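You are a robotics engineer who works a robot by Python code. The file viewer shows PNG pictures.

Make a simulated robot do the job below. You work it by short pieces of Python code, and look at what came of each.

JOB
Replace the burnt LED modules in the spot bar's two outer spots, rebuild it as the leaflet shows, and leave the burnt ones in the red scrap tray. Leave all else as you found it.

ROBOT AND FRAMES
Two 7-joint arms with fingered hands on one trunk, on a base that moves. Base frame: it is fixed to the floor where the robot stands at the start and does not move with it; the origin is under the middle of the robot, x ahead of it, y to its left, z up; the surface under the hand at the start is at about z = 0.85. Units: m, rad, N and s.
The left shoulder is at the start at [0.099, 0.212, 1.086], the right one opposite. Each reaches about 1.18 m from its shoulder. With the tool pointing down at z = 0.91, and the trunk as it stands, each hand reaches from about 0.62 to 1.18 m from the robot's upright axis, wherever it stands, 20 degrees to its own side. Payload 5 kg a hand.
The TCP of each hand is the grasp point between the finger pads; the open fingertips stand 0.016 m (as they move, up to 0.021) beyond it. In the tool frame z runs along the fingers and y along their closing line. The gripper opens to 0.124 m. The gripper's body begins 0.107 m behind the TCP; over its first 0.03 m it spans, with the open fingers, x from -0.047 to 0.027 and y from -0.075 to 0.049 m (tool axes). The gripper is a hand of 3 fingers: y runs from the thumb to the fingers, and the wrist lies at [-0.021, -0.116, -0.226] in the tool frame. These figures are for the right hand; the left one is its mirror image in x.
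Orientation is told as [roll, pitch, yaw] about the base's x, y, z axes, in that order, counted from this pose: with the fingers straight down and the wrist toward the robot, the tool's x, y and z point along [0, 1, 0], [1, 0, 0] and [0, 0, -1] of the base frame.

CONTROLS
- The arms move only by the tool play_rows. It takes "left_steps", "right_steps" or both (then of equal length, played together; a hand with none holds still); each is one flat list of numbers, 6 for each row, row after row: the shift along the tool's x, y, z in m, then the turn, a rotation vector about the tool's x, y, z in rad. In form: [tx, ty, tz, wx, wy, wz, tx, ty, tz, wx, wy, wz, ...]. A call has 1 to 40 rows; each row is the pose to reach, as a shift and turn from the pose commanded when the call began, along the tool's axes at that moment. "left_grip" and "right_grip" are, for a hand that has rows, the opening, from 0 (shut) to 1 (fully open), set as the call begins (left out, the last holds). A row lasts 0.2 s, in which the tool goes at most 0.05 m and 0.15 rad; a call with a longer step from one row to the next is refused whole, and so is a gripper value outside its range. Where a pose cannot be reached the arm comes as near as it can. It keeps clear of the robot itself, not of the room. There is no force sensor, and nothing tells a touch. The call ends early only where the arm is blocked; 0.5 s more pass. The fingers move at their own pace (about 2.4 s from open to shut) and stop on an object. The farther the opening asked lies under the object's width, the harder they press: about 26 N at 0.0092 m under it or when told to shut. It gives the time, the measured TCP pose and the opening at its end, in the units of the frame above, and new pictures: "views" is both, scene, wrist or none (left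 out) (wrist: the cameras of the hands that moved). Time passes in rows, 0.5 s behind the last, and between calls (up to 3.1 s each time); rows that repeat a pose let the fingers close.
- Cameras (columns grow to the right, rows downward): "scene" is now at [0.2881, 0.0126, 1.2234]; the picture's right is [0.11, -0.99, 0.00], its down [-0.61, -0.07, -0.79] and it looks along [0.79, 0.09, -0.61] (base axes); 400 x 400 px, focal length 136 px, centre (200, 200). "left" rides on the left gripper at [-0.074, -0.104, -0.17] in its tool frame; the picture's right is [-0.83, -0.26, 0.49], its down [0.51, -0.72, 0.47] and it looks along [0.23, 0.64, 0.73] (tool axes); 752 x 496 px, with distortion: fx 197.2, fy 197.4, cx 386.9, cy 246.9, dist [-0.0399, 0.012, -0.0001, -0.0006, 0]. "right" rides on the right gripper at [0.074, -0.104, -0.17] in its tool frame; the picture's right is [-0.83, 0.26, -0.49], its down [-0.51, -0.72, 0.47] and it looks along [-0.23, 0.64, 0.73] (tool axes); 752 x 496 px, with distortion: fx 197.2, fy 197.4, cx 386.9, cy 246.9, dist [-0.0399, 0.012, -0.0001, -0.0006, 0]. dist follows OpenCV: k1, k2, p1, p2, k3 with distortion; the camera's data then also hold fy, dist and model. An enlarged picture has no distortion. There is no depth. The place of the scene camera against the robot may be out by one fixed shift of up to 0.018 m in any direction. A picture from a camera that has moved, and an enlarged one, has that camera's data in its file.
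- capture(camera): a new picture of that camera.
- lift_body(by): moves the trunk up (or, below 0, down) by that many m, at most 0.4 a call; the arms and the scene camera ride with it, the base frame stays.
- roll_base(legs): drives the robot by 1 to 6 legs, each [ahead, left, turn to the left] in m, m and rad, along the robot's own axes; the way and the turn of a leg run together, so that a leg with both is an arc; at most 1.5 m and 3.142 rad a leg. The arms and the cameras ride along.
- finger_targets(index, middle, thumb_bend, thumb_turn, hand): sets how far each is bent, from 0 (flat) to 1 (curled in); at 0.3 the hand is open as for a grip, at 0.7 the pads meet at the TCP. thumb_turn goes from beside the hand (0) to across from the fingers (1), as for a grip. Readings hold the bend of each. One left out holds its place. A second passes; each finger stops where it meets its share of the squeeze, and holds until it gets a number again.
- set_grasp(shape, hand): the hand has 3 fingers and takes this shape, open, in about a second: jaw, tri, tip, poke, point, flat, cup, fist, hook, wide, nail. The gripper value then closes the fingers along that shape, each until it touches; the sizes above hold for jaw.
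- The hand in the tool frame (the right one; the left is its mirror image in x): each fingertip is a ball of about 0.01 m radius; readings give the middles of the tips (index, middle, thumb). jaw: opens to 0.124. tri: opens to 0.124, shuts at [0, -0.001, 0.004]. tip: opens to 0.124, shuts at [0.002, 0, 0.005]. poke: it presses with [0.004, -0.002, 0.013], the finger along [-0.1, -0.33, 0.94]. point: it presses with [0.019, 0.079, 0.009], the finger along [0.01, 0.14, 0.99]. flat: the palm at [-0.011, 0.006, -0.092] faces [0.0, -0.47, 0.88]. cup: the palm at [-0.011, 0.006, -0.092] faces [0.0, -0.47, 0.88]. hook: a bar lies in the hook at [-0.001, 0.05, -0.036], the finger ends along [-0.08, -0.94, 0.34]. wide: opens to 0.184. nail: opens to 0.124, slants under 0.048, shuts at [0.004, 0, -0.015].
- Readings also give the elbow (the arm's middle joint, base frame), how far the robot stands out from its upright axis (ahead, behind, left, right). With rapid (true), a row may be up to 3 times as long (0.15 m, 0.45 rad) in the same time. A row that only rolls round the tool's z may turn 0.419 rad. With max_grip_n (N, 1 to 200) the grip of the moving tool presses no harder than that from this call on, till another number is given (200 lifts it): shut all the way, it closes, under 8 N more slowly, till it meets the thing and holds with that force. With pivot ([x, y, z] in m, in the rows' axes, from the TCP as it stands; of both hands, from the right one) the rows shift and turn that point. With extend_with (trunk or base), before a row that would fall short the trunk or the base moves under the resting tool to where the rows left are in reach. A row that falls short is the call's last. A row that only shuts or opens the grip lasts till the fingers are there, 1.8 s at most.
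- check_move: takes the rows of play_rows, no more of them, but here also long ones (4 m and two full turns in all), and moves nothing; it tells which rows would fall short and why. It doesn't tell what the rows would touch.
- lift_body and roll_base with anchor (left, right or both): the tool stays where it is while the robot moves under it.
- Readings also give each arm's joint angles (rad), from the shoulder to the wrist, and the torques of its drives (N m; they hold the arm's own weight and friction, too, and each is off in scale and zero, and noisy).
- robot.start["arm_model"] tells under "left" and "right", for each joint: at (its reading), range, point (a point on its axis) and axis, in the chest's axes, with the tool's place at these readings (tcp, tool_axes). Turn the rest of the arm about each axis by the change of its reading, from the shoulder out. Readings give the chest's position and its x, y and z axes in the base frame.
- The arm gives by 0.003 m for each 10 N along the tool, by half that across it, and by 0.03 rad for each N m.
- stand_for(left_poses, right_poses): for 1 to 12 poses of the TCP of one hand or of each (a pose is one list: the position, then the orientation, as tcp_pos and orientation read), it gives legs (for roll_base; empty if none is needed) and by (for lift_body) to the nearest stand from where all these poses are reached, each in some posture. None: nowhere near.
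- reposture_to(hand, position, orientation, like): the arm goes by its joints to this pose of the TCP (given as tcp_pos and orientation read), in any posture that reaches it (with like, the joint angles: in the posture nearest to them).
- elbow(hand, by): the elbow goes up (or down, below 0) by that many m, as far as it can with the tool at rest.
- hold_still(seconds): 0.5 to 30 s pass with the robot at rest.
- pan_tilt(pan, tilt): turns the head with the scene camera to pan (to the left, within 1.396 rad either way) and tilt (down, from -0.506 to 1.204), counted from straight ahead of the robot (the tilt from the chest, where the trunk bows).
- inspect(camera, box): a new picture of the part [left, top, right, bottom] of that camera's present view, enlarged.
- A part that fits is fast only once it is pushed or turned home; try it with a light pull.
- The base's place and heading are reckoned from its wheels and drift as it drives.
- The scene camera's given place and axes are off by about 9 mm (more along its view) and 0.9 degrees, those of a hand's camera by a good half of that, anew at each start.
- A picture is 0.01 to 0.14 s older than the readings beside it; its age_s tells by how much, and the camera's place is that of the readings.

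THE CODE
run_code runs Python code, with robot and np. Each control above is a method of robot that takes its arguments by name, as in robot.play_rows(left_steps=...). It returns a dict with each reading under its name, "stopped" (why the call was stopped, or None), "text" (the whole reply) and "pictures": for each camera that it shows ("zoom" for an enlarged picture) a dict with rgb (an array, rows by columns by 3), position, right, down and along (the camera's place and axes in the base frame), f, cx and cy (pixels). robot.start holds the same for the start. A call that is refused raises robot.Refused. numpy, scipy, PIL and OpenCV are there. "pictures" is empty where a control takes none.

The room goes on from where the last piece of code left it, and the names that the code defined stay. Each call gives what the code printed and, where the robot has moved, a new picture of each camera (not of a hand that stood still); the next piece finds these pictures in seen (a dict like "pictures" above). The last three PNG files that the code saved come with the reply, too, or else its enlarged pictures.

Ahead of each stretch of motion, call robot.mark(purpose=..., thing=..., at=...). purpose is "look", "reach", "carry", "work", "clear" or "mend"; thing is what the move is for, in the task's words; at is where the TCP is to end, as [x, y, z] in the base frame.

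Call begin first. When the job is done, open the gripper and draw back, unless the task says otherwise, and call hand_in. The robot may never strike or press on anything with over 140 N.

Request:
begin()

```text
The code runs in /workdir/runs/start0.
time_s: 0.0
left_tcp_pos: [0.6791, 0.2993, 1.07]
left_orientation: [0.001, 0.0, 0.0]
left_gripper_width: 0.1233
left_shape: jaw
left_bend: [0.3, 0.3, 0.3, 0.97]
left_fingertips: [[-0.0094, 0.0701, 0.0046], [0.0159, 0.0711, 0.0044], [0.0003, -0.0726, 0.0017]]
left_joint angles: [1.719, 0.869, -0.4, 2.101, 1.07, -1.986, 0.719]
left_joint torques: [21.87, 11.93, 16.5, 1.28, -0.25, 0.98, 0.13]
left_elbow: [0.3959, 0.5687, 0.9676]
right_tcp_pos: [0.6251, -0.2995, 1.0281]
right_orientation: [0.0, -0.001, 0.0]
right_gripper_width: 0.1235
right_shape: jaw
right_bend: [0.3, 0.3, 0.3, 0.97]
right_fingertips: [[0.0081, 0.071, 0.0039], [-0.0166, 0.071, 0.0046], [0.0003, -0.0717, 0.0024]]
right_joint angles: [1.674, 1.084, -0.49, 2.265, -1.951, 1.817, -2.281]
right_joint torques: [26.82, 13.22, 12.75, -0.63, -0.84, -0.94, 0.2]
right_elbow: [0.3199, -0.6263, 0.9932]
trunk travel left (down, up): [-0.275, 0.288]
robot x, y, heading: [0.0048, -0.0005, -0.0]
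stands out: [0.774, 0.297, 0.665, 0.722]
chest position: [0.083, 0.0013, 1.0981]
chest axes: [[0.8074, 0.0, -0.59], [0.0, 1.0, 0.0], [0.59, 0.0, 0.8074]]
head pan, tilt: [0.113, 0.656]
at 0 s; pictures: scene, right, left
```

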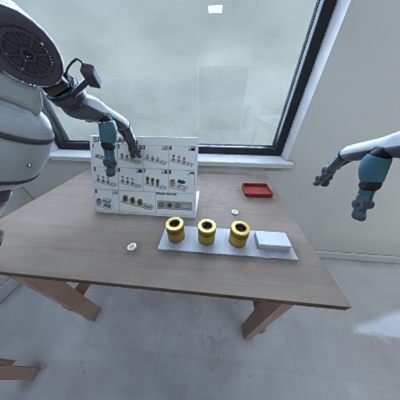

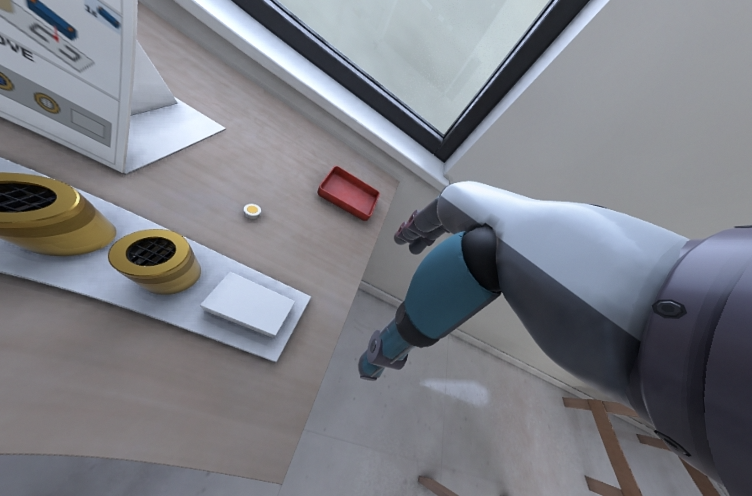

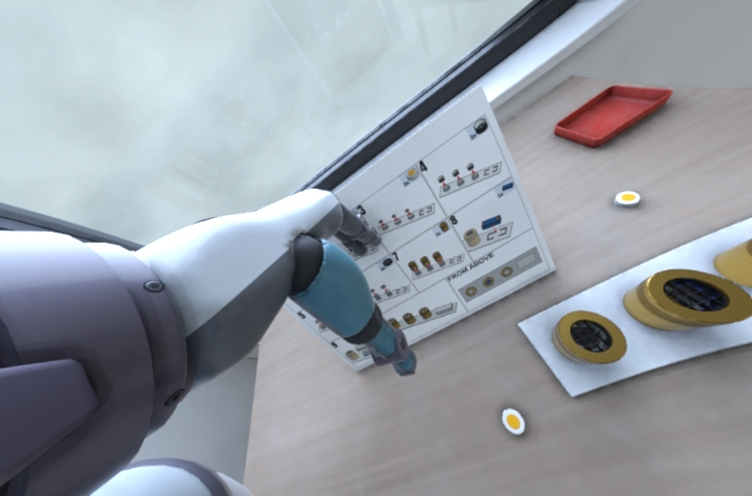

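```python
from PIL import Image
import cv2
def sv(r,name,key='zoom',scale=1):
    im=r['pictures'][key]['rgb']
    I=Image.fromarray(im.astype(np.uint8))
    if scale!=1: I=I.resize((int(I.width*scale),int(I.height*scale)),Image.LANCZOS)
    I.save(name); return r['pictures'][key]
print(robot.start.keys())
print({k:(v if k!='rgb' else v.shape) for k,v in robot.start['pictures']['scene'].items()})
print({k:(v if k!='rgb' else v.shape) for k,v in robot.start['pictures']['right'].items()})
r=robot.inspect(camera='scene',box=[85,120,205,240]); p=sv(r,'a.png'); print(p['rgb'].shape, r['text'])
r=robot.inspect(camera='scene',box=[150,170,305,290]); p=sv(r,'b.png')
```

```text
dict_keys(['stopped', 'text', 'time_s', 'left_tcp_pos', 'left_orientation', 'left_gripper_width', 'left_shape', 'left_bend', 'left_fingertips', 'left_joint angles', 'left_joint torques', 'left_elbow', 'right_tcp_pos', 'right_orientation', 'right_gripper_width', 'right_shape', 'right_bend', 'right_fingertips', 'right_joint angles', 'right_joint torques', 'right_elbow', 'trunk travel left (down, up)', 'robot x, y, heading', 'stands out', 'chest position', 'chest axes', 'head pan, tilt', 'pictures', 'arm_model'])
{'position': array([0.2881, 0.0126, 1.2234]), 'right': array([ 0.1129, -0.9936,  0.    ]), 'down': array([-0.6059, -0.0688, -0.7926]), 'along': array([ 0.7875,  0.0895, -0.6098]), 'f': 135.6, 'cx': 200.0, 'cy': 200.0, 'age_s': 0.042, 'rgb': (400, 400, 3)}
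{'position': array([ 0.5216, -0.2272,  1.1969]), 'right': array([ 0.2615, -0.829 ,  0.4944]), 'down': array([-0.7221, -0.5079, -0.4697]), 'along': array([ 0.6405, -0.2341, -0.7315]), 'f': 197.2, 'cx': 386.9, 'cy': 246.9, 'fy': 197.4, 'dist': array([-0.0399,  0.012 , -0.0001, -0.0006,  0.    ]), 'model': 'radial', 'age_s': 0.026, 'rgb': (496, 752, 3)}
(400, 400, 3) 3.33 times; it has an f, cx and cy of its own
at 0 s; pictures: a.png, b.png
```

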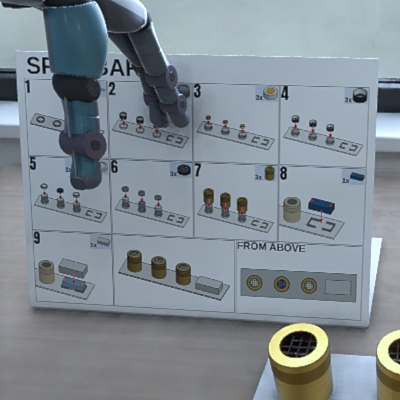

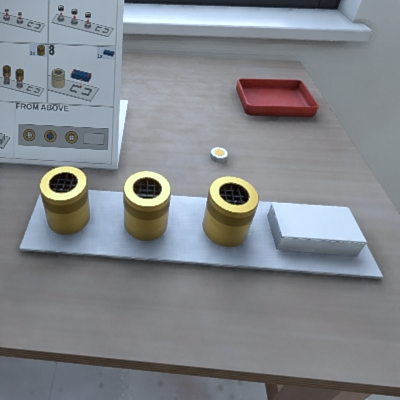

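```python
def zoom(cam,box,name,scale=2):
    r=robot.inspect(camera=cam,box=box); return sv(r,name,scale=scale)
zoom('scene',[137,135,202,200],'a.png',2.5)
zoom('scene',[88,155,153,220],'b.png',2.5)
zoom('scene',[137,160,202,225],'c.png',2.5)
```

```text
at 0 s; pictures: a.png, b.png, c.png
```

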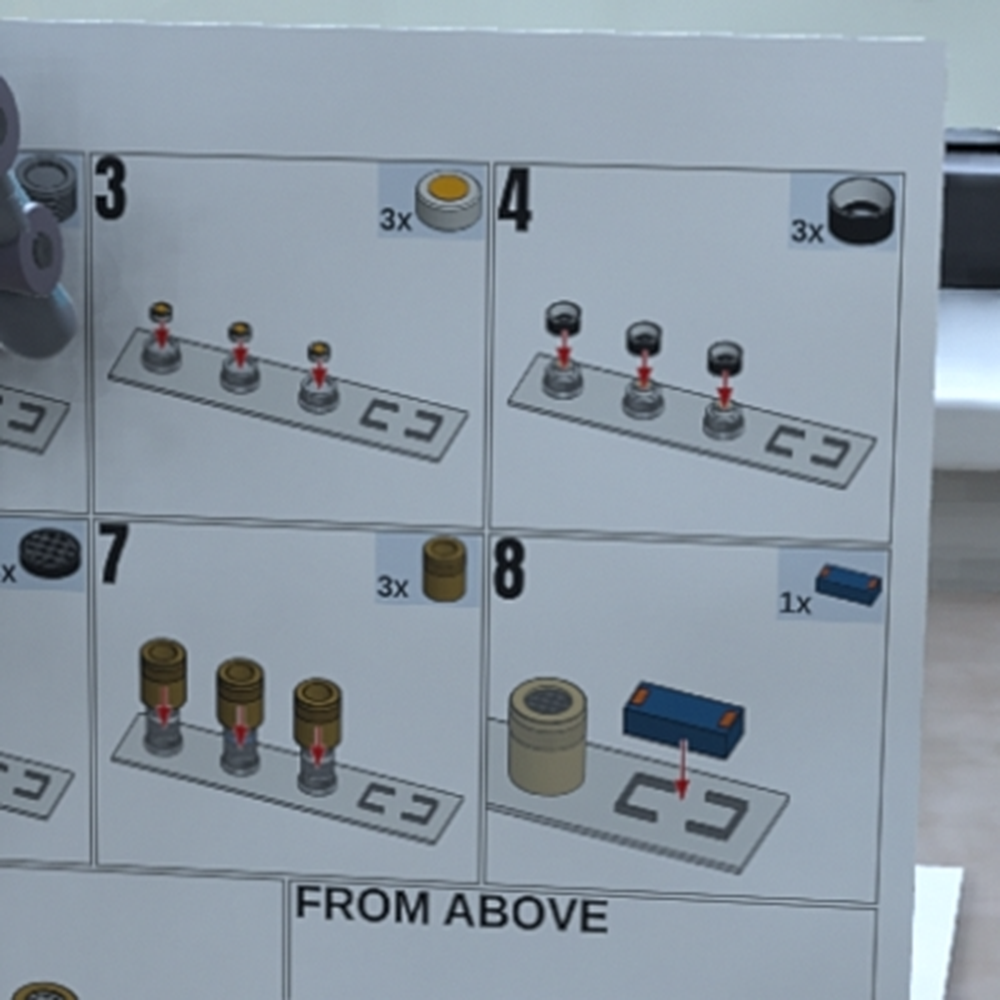

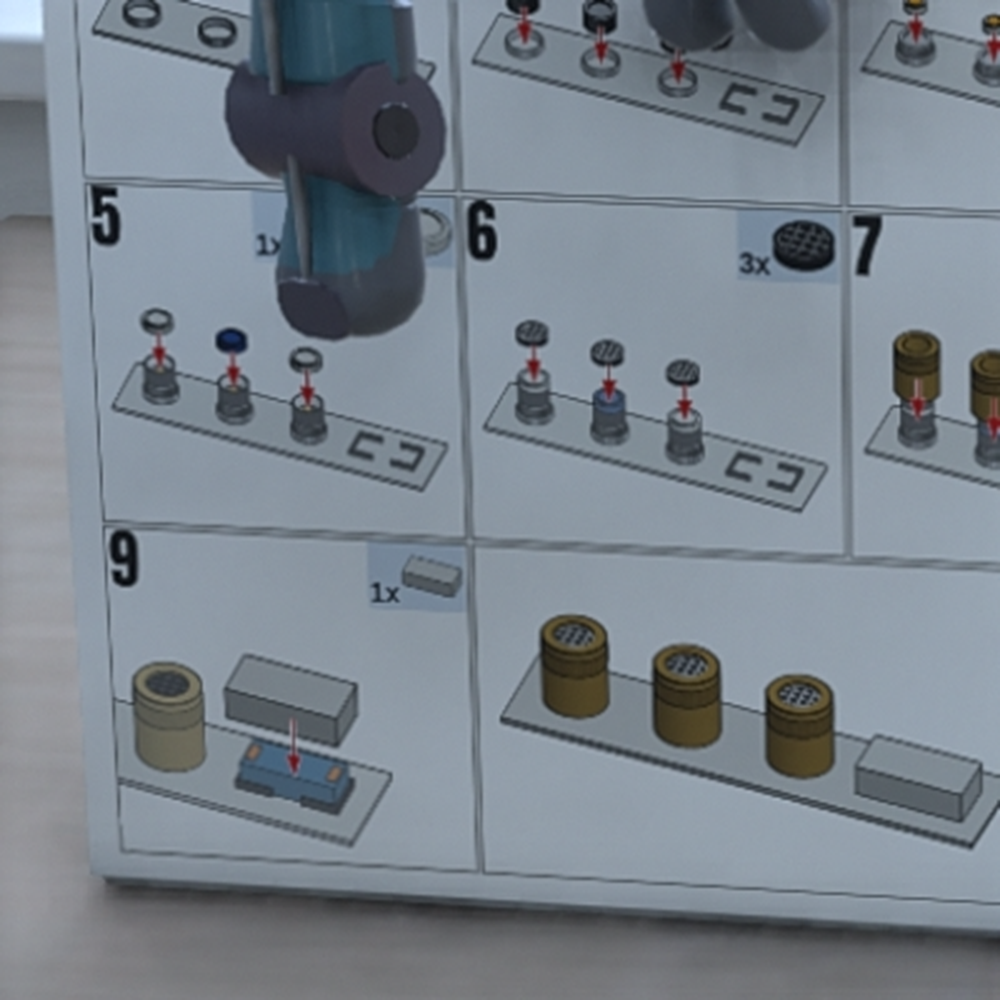

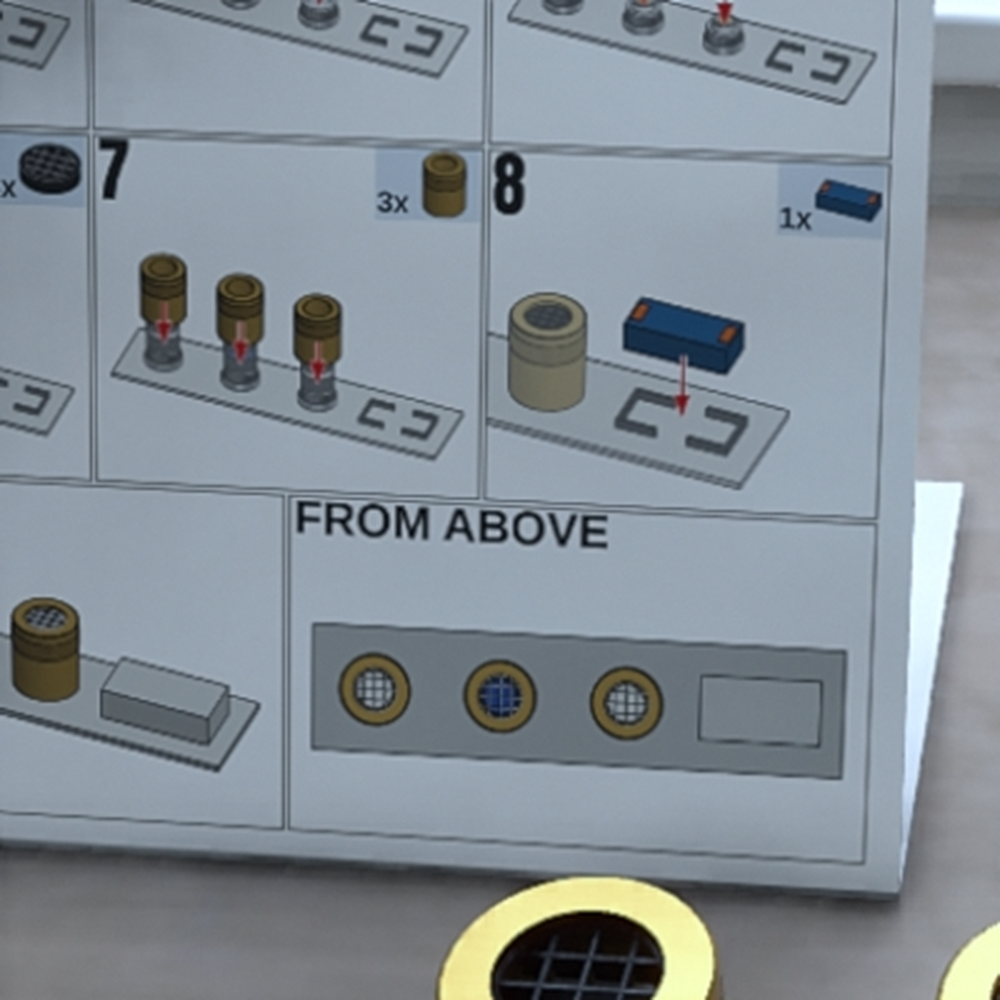

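```python
zoom('left',[380,110,530,230],'a.png',1.6)
zoom('left',[360,210,540,330],'b.png',1.6)
zoom('left',[270,280,420,380],'c.png',1.6)
```

```text
at 0 s; pictures: a.png, b.png, c.png
```

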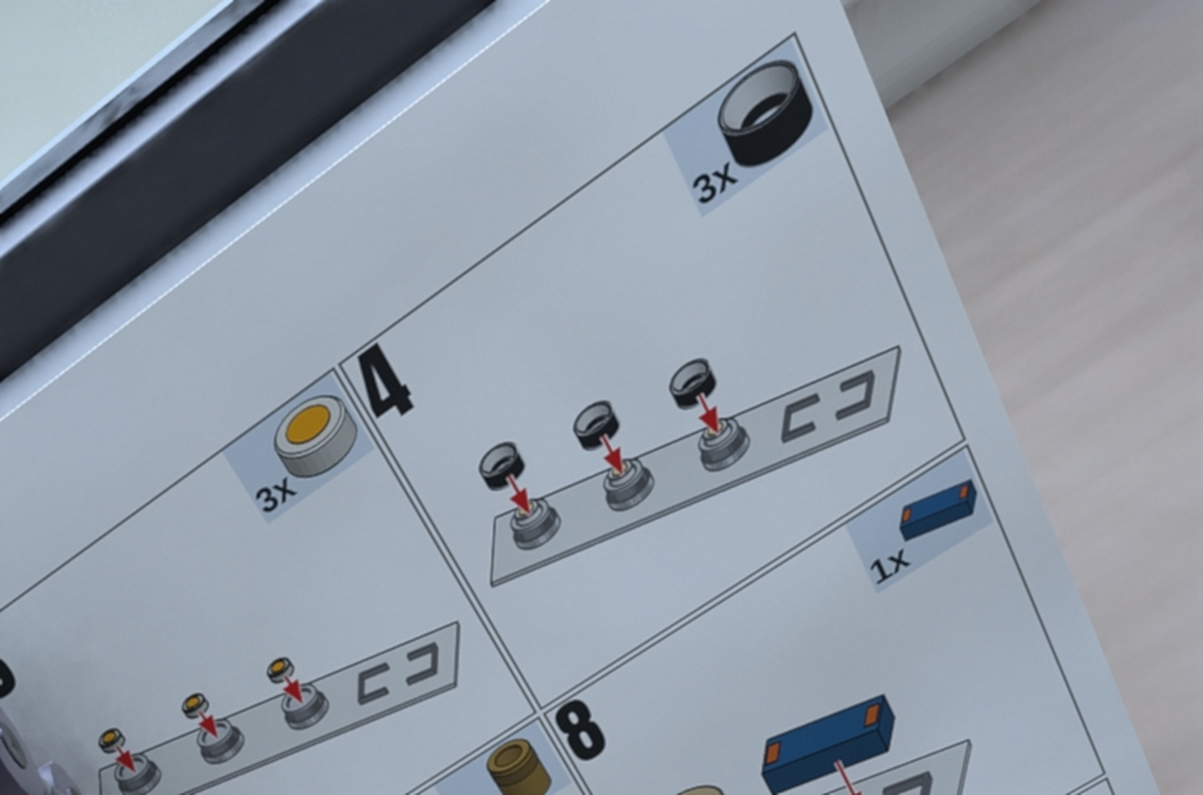

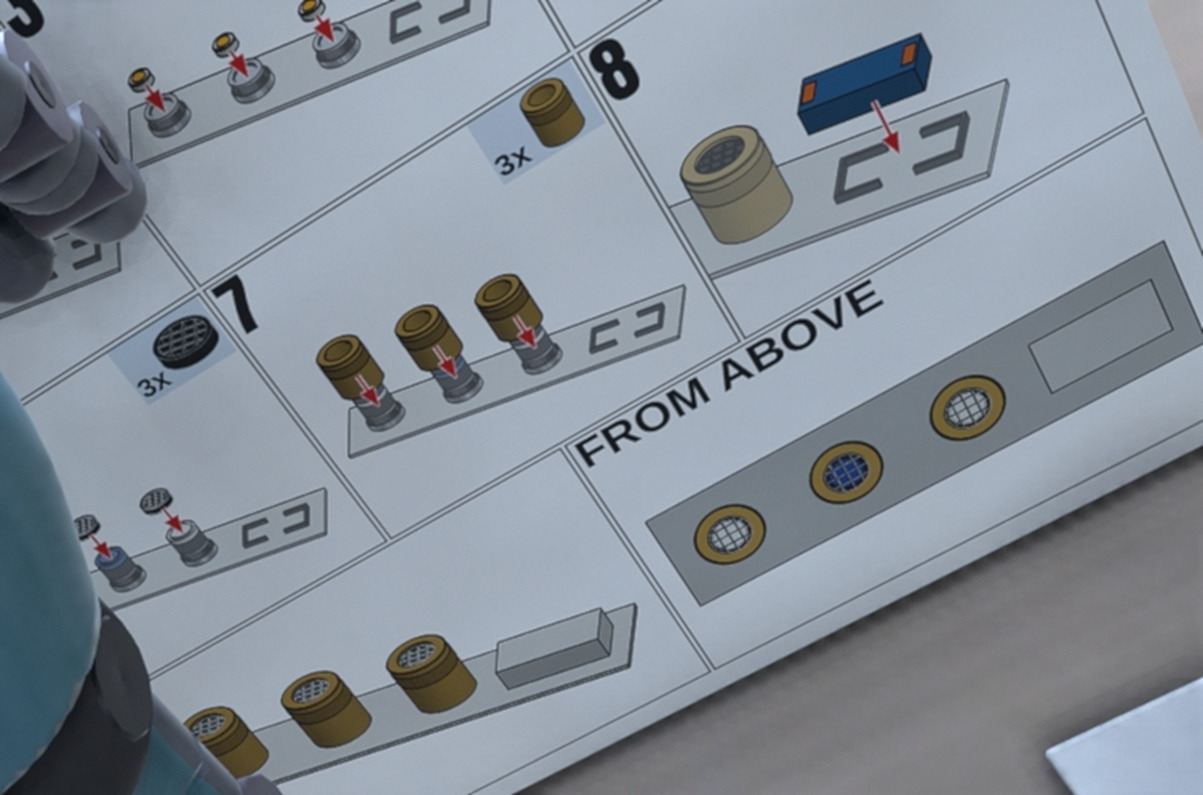

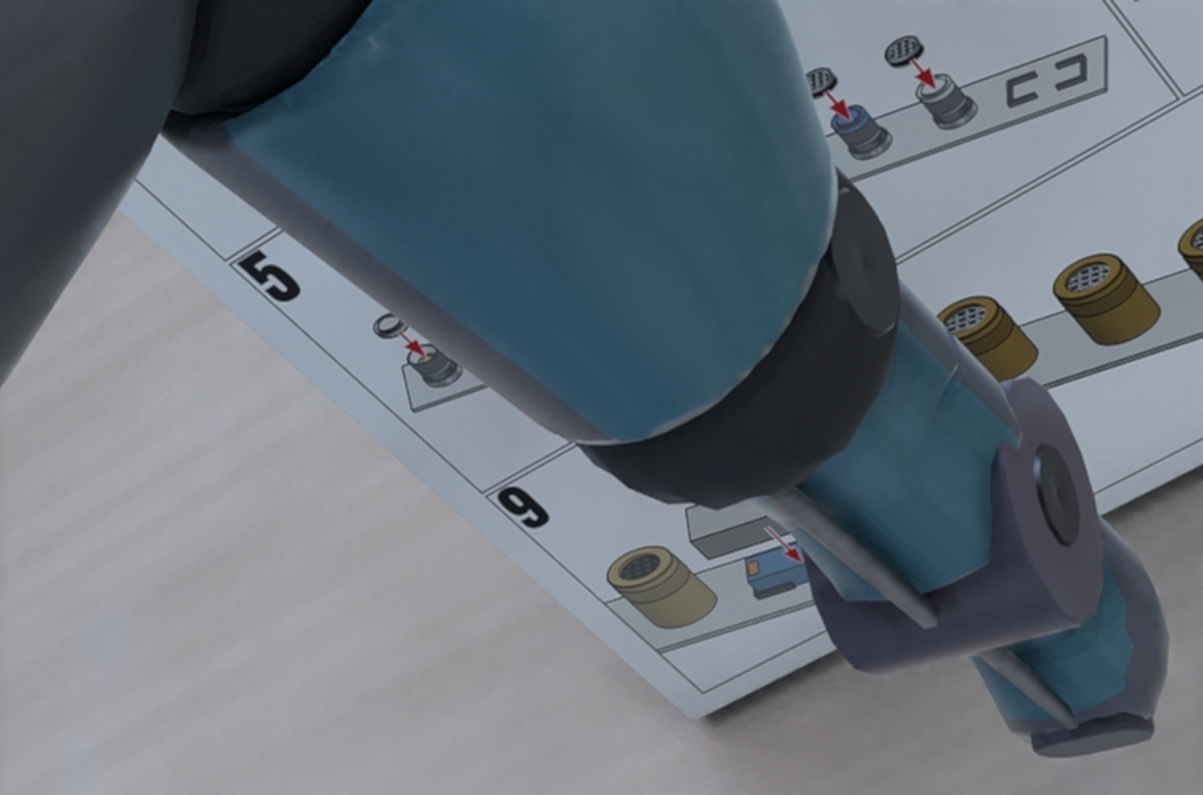

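```python
Z={}
Z['s1']=zoom('scene',[155,200,222,267],'a.png',2.5)
Z['r1']=zoom('right',[90,190,290,322],'b.png',1.6)
Z['l1']=zoom('left',[490,300,700,440],'c.png',1.6)
for k in Z: print(k,{a:b for a,b in Z[k].items() if a!='rgb'})
```

```text
s1 {'position': array([0.2881, 0.0126, 1.2234]), 'right': array([ 0.1129, -0.9936,  0.    ]), 'down': array([-0.6059, -0.0688, -0.7926]), 'along': array([ 0.7875,  0.0895, -0.6098]), 'f': 809.6, 'cx': 268.7, 'cy': 0.0, 'age_s': 0.042}
r1 {'position': array([ 0.5216, -0.2272,  1.1969]), 'right': array([ 0.2615, -0.829 ,  0.4944]), 'down': array([-0.7221, -0.5079, -0.4697]), 'along': array([ 0.6405, -0.2341, -0.7315]), 'f': 717.8, 'cx': 1107.4, 'cy': 214.2, 'age_s': 0.026}
l1 {'position': array([0.5764, 0.2261, 1.2408]), 'right': array([-0.2629, -0.8302, -0.4916]), 'down': array([-0.7214,  0.5075, -0.4712]), 'along': array([ 0.6407,  0.2309, -0.7322]), 'f': 673.3, 'cx': -349.5, 'cy': -183.7, 'age_s': 0.042}
at 0 s; pictures: a.png, b.png, c.png
```

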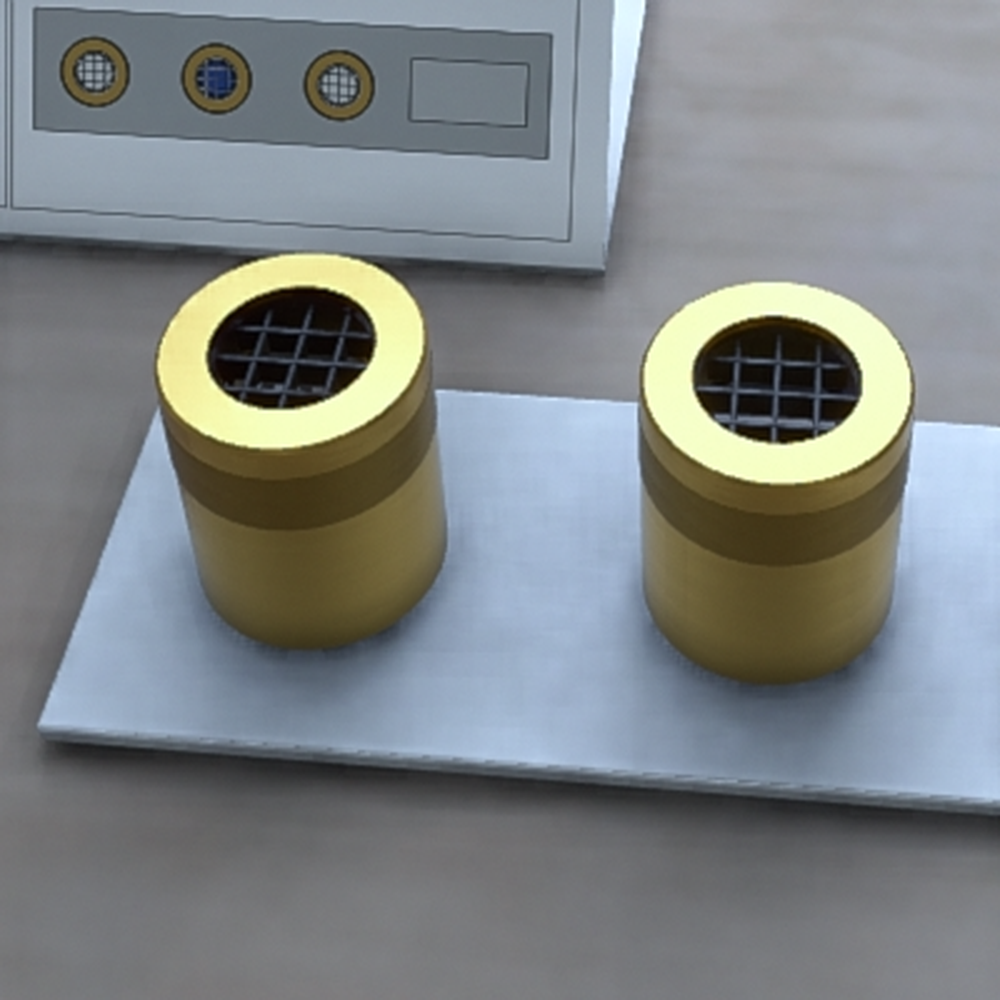

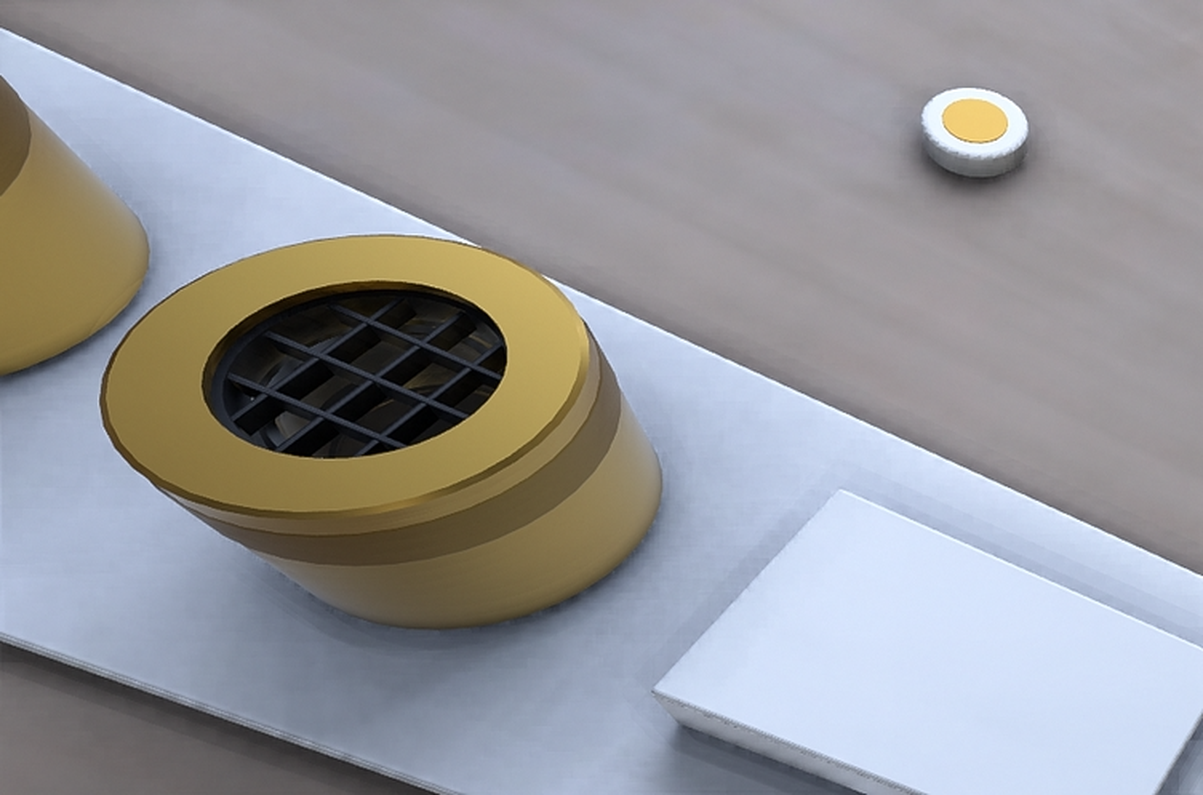

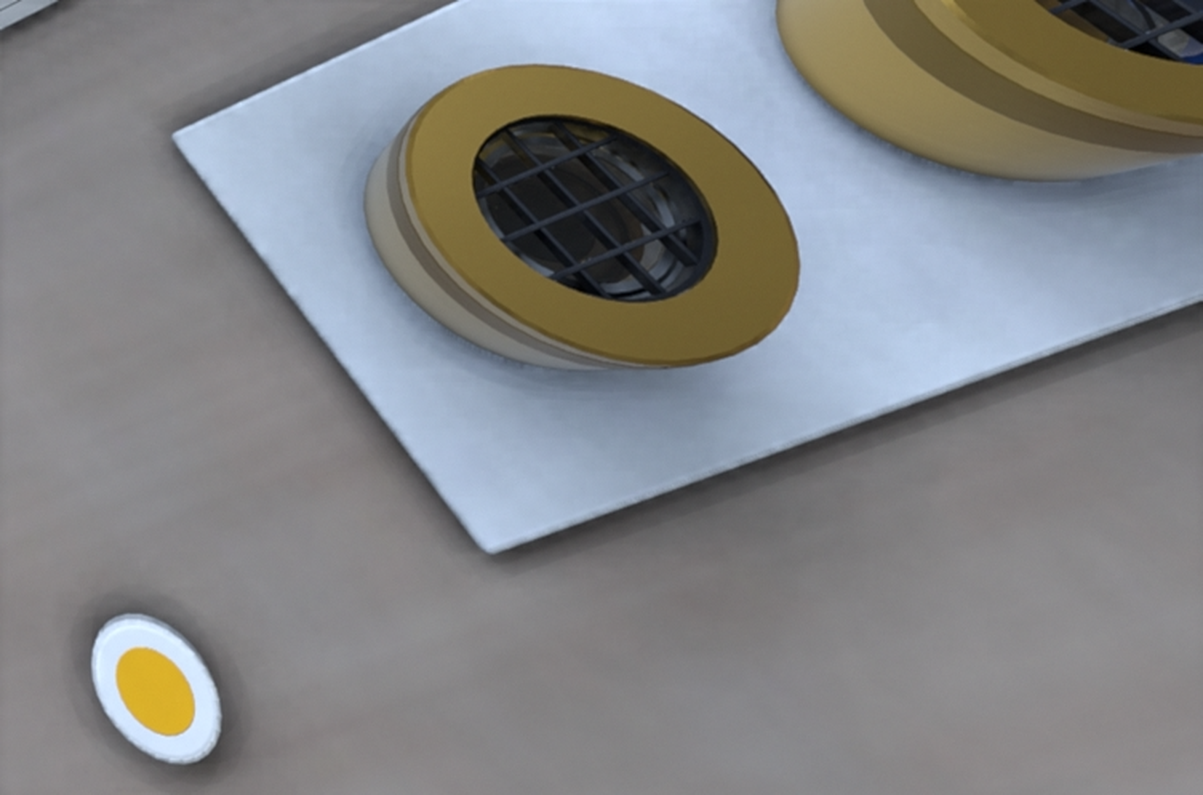

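```python
from scipy.spatial.transform import Rotation as Rot
from scipy.optimize import least_squares
np.set_printoptions(precision=4,suppress=True,linewidth=160)
def ray(p,u,v):
    x=(u-p['cx'])/p['f']; y=(v-p['cy'])/p.get('fy',p['f'])
    if 'dist' in p and p['dist'] is not None:
        K=np.array([[p['f'],0,p['cx']],[0,p.get('fy',p['f']),p['cy']],[0,0,1]])
        x,y=cv2.undistortPointsIter(np.array([[[u,v]]],float),K,np.array(p['dist'],float),None,None,(3,100,1e-9))[0,0]
    d=np.array(p['along'])+x*np.array(p['right'])+y*np.array(p['down'])
    return np.array(p['position']),d/np.linalg.norm(d)
def onz(p,u,v,z):
    o,d=ray(p,u,v); return o+d*(z-o[2])/d[2]
def proj(p,X):
    X=np.atleast_2d(X)-np.array(p['position'])
    z=X@p['along']; x=X@p['right']/z; y=X@p['down']/z
    if 'dist' in p and p['dist'] is not None:
        k1,k2,p1,p2,k3=p['dist']; r2=x*x+y*y; s=1+k1*r2+k2*r2*r2+k3*r2**3
        x,y=x*s+2*p1*x*y+p2*(r2+2*x*x), y*s+p1*(r2+2*y*y)+2*p2*x*y
    return np.stack([p['cx']+p['f']*x,p['cy']+p.get('fy',p['f'])*y],1)
def tri(rays):
    A=np.zeros((3,3));b=np.zeros(3)
    for o,d in rays:
        M=np.eye(3)-np.outer(d,d);A+=M;b+=M@o
    X=np.linalg.solve(A,b)
    return X,[float(np.linalg.norm(np.cross(X-o,d))) for o,d in rays]
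S0=robot.start['pictures']
# rough
print('L sleeve',tri([ray(Z['s1'],292/2.5,347/2.5),ray(Z['l1'],595/1.6,209/1.6)]))
print('plate NL',tri([ray(Z['s1'],39/2.5,728/2.5),ray(Z['l1'],491/1.6,552/1.6)]))
print('R sleeve',tri([ray(S0['scene'],239.5,227.5),ray(Z['r1'],355/1.6,369/1.6)]))
print('LED B',tri([ray(S0['scene'],235,211),ray(Z['r1'],975/1.6,121/1.6),ray(S0['left'],627,198)]))
print('LED A',tri([ray(S0['scene'],131.5,246),ray(Z['l1'],156/1.6,691/1.6)]))
Z['s2']=zoom('scene',[220,180,287,247],'a.png',2.5)
Z['s3']=zoom('scene',[238,205,305,272],'b.png',2.5)
Z['s4']=zoom('scene',[105,200,172,267],'c.png',2.5)
```

```text
L sleeve (array([0.581 , 0.1283, 0.8946]), [0.0010621334852831566, 0.001062133485283171])
plate NL (array([0.5277, 0.1795, 0.8233]), [0.0011407544793339951, 0.001140754479334081])
R sleeve (array([ 0.5786, -0.0703,  0.9124]), [0.008058762773409027, 0.008058762773408886])
LED B (array([ 0.7309, -0.0784,  0.845 ]), [0.010731796147194167, 0.00795011281537302, 0.004047462677222465])
LED A (array([0.5229, 0.266 , 0.8308]), [0.000455932797985549, 0.00045593279798549017])
at 0 s; pictures: a.png, b.png, c.png
```

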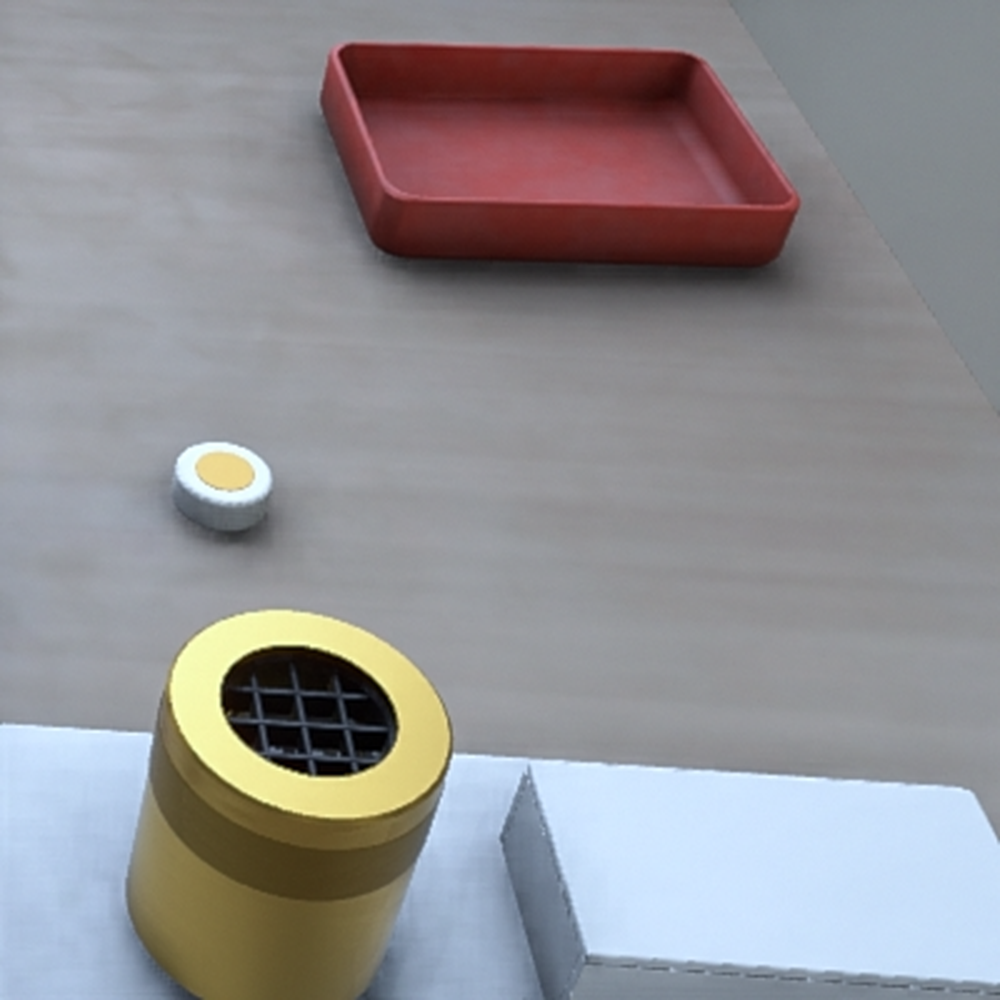

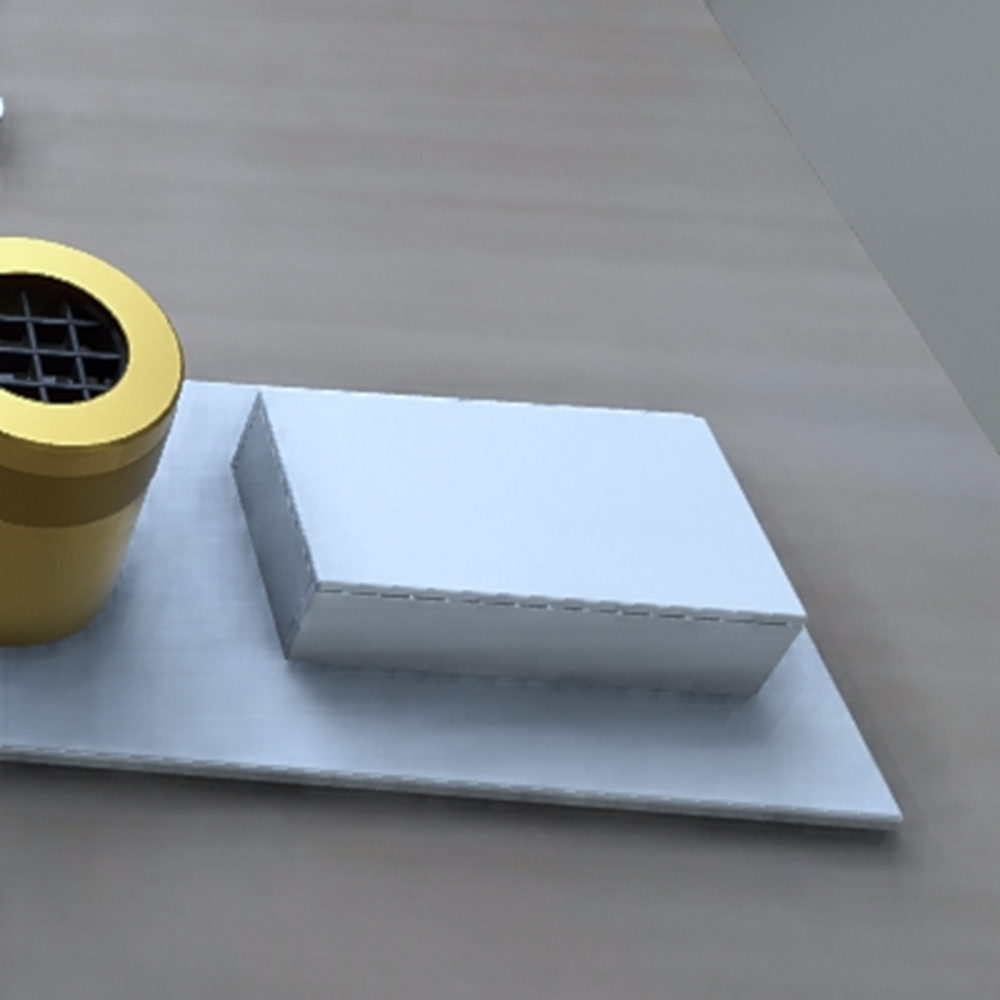

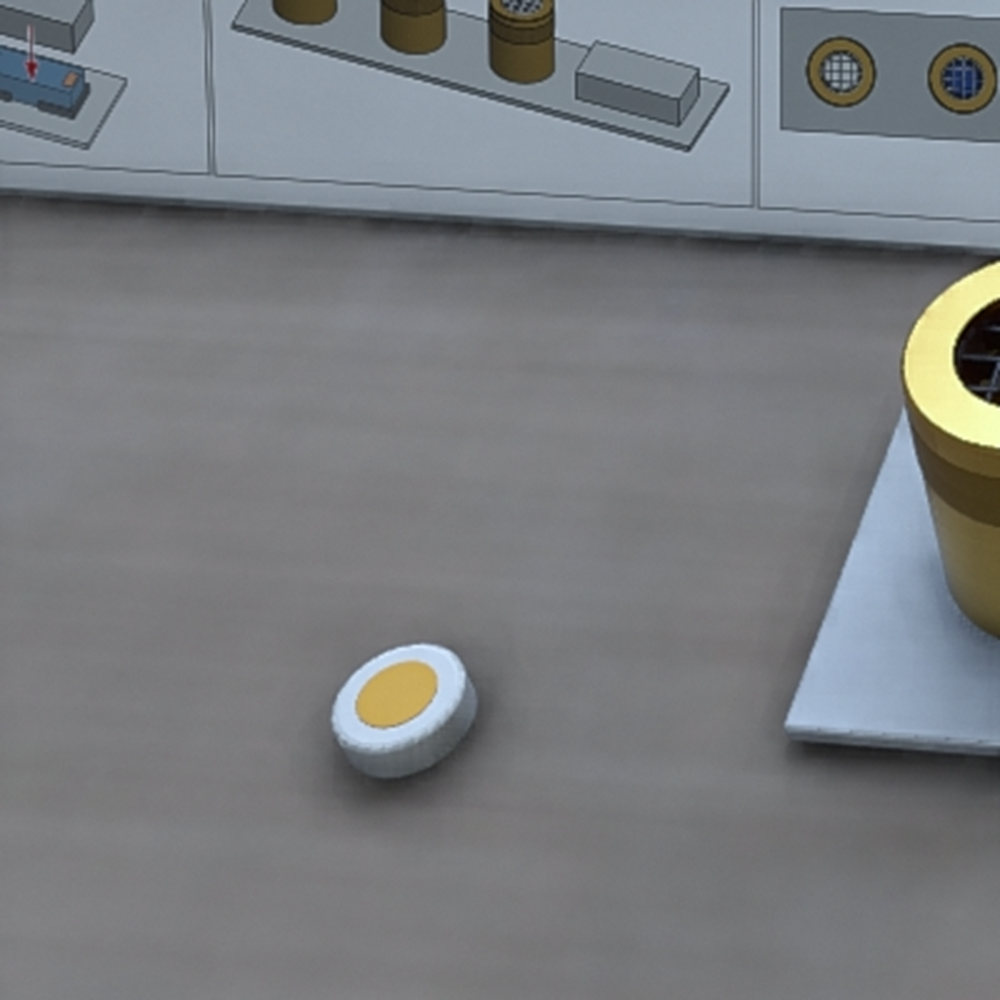

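```python
Z['l2']=zoom('left',[540,60,700,230],'a.png',1.6)
Z['l3']=zoom('left',[610,200,751,350],'b.png',1.6)
Z['r2']=zoom('right',[0,100,180,270],'c.png',1.6)
```

```text
at 0 s; pictures: a.png, b.png, c.png
```

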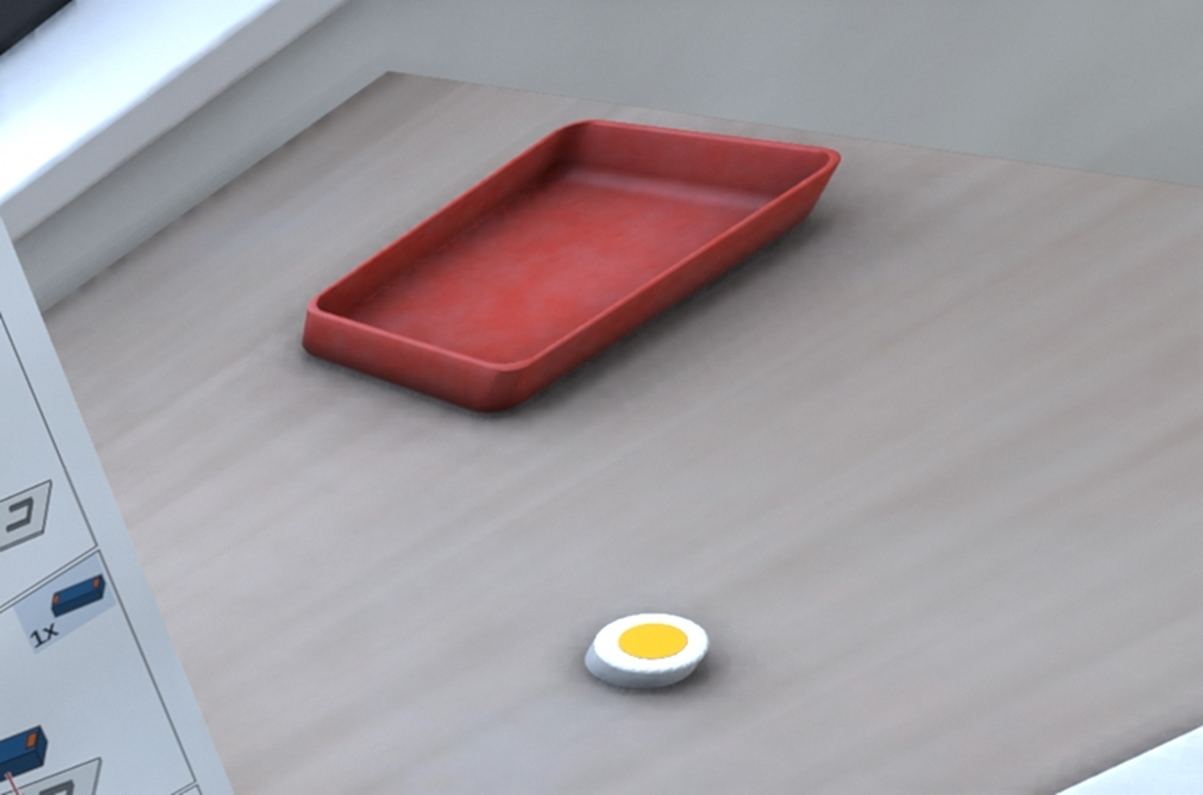

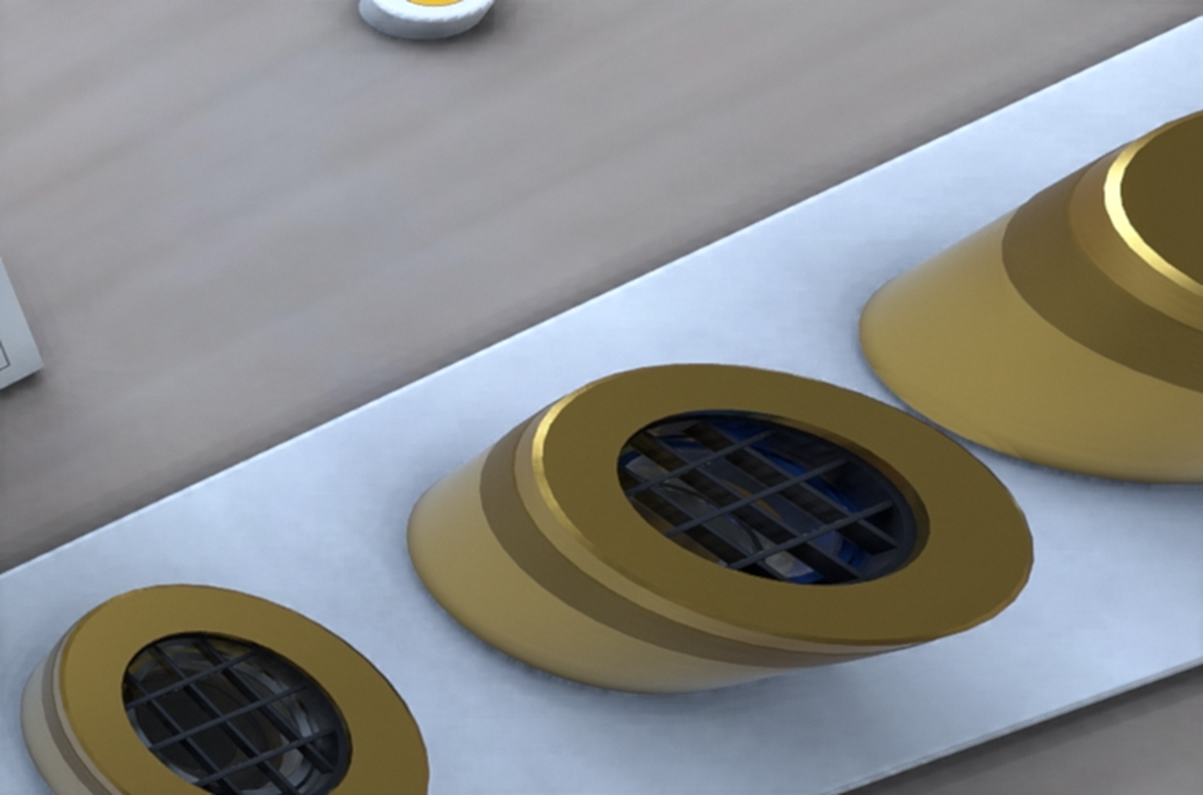

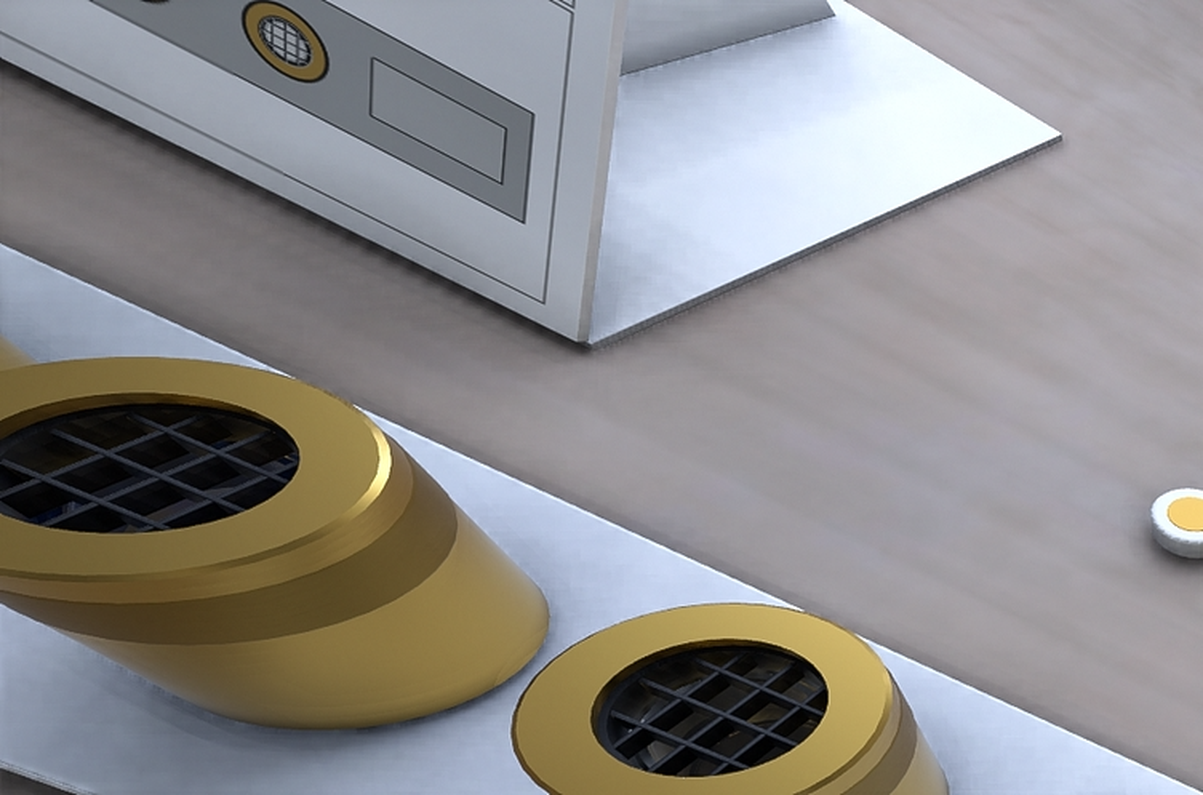

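```python
Z['r3']=zoom('right',[280,140,420,240],'a.png',1.6)
Z['r4']=zoom('right',[180,260,340,370],'b.png',1.6)
Z['r5']=zoom('right',[0,0,200,180],'c.png',1.6)
```

```text
at 0 s; pictures: a.png, b.png, c.png
```

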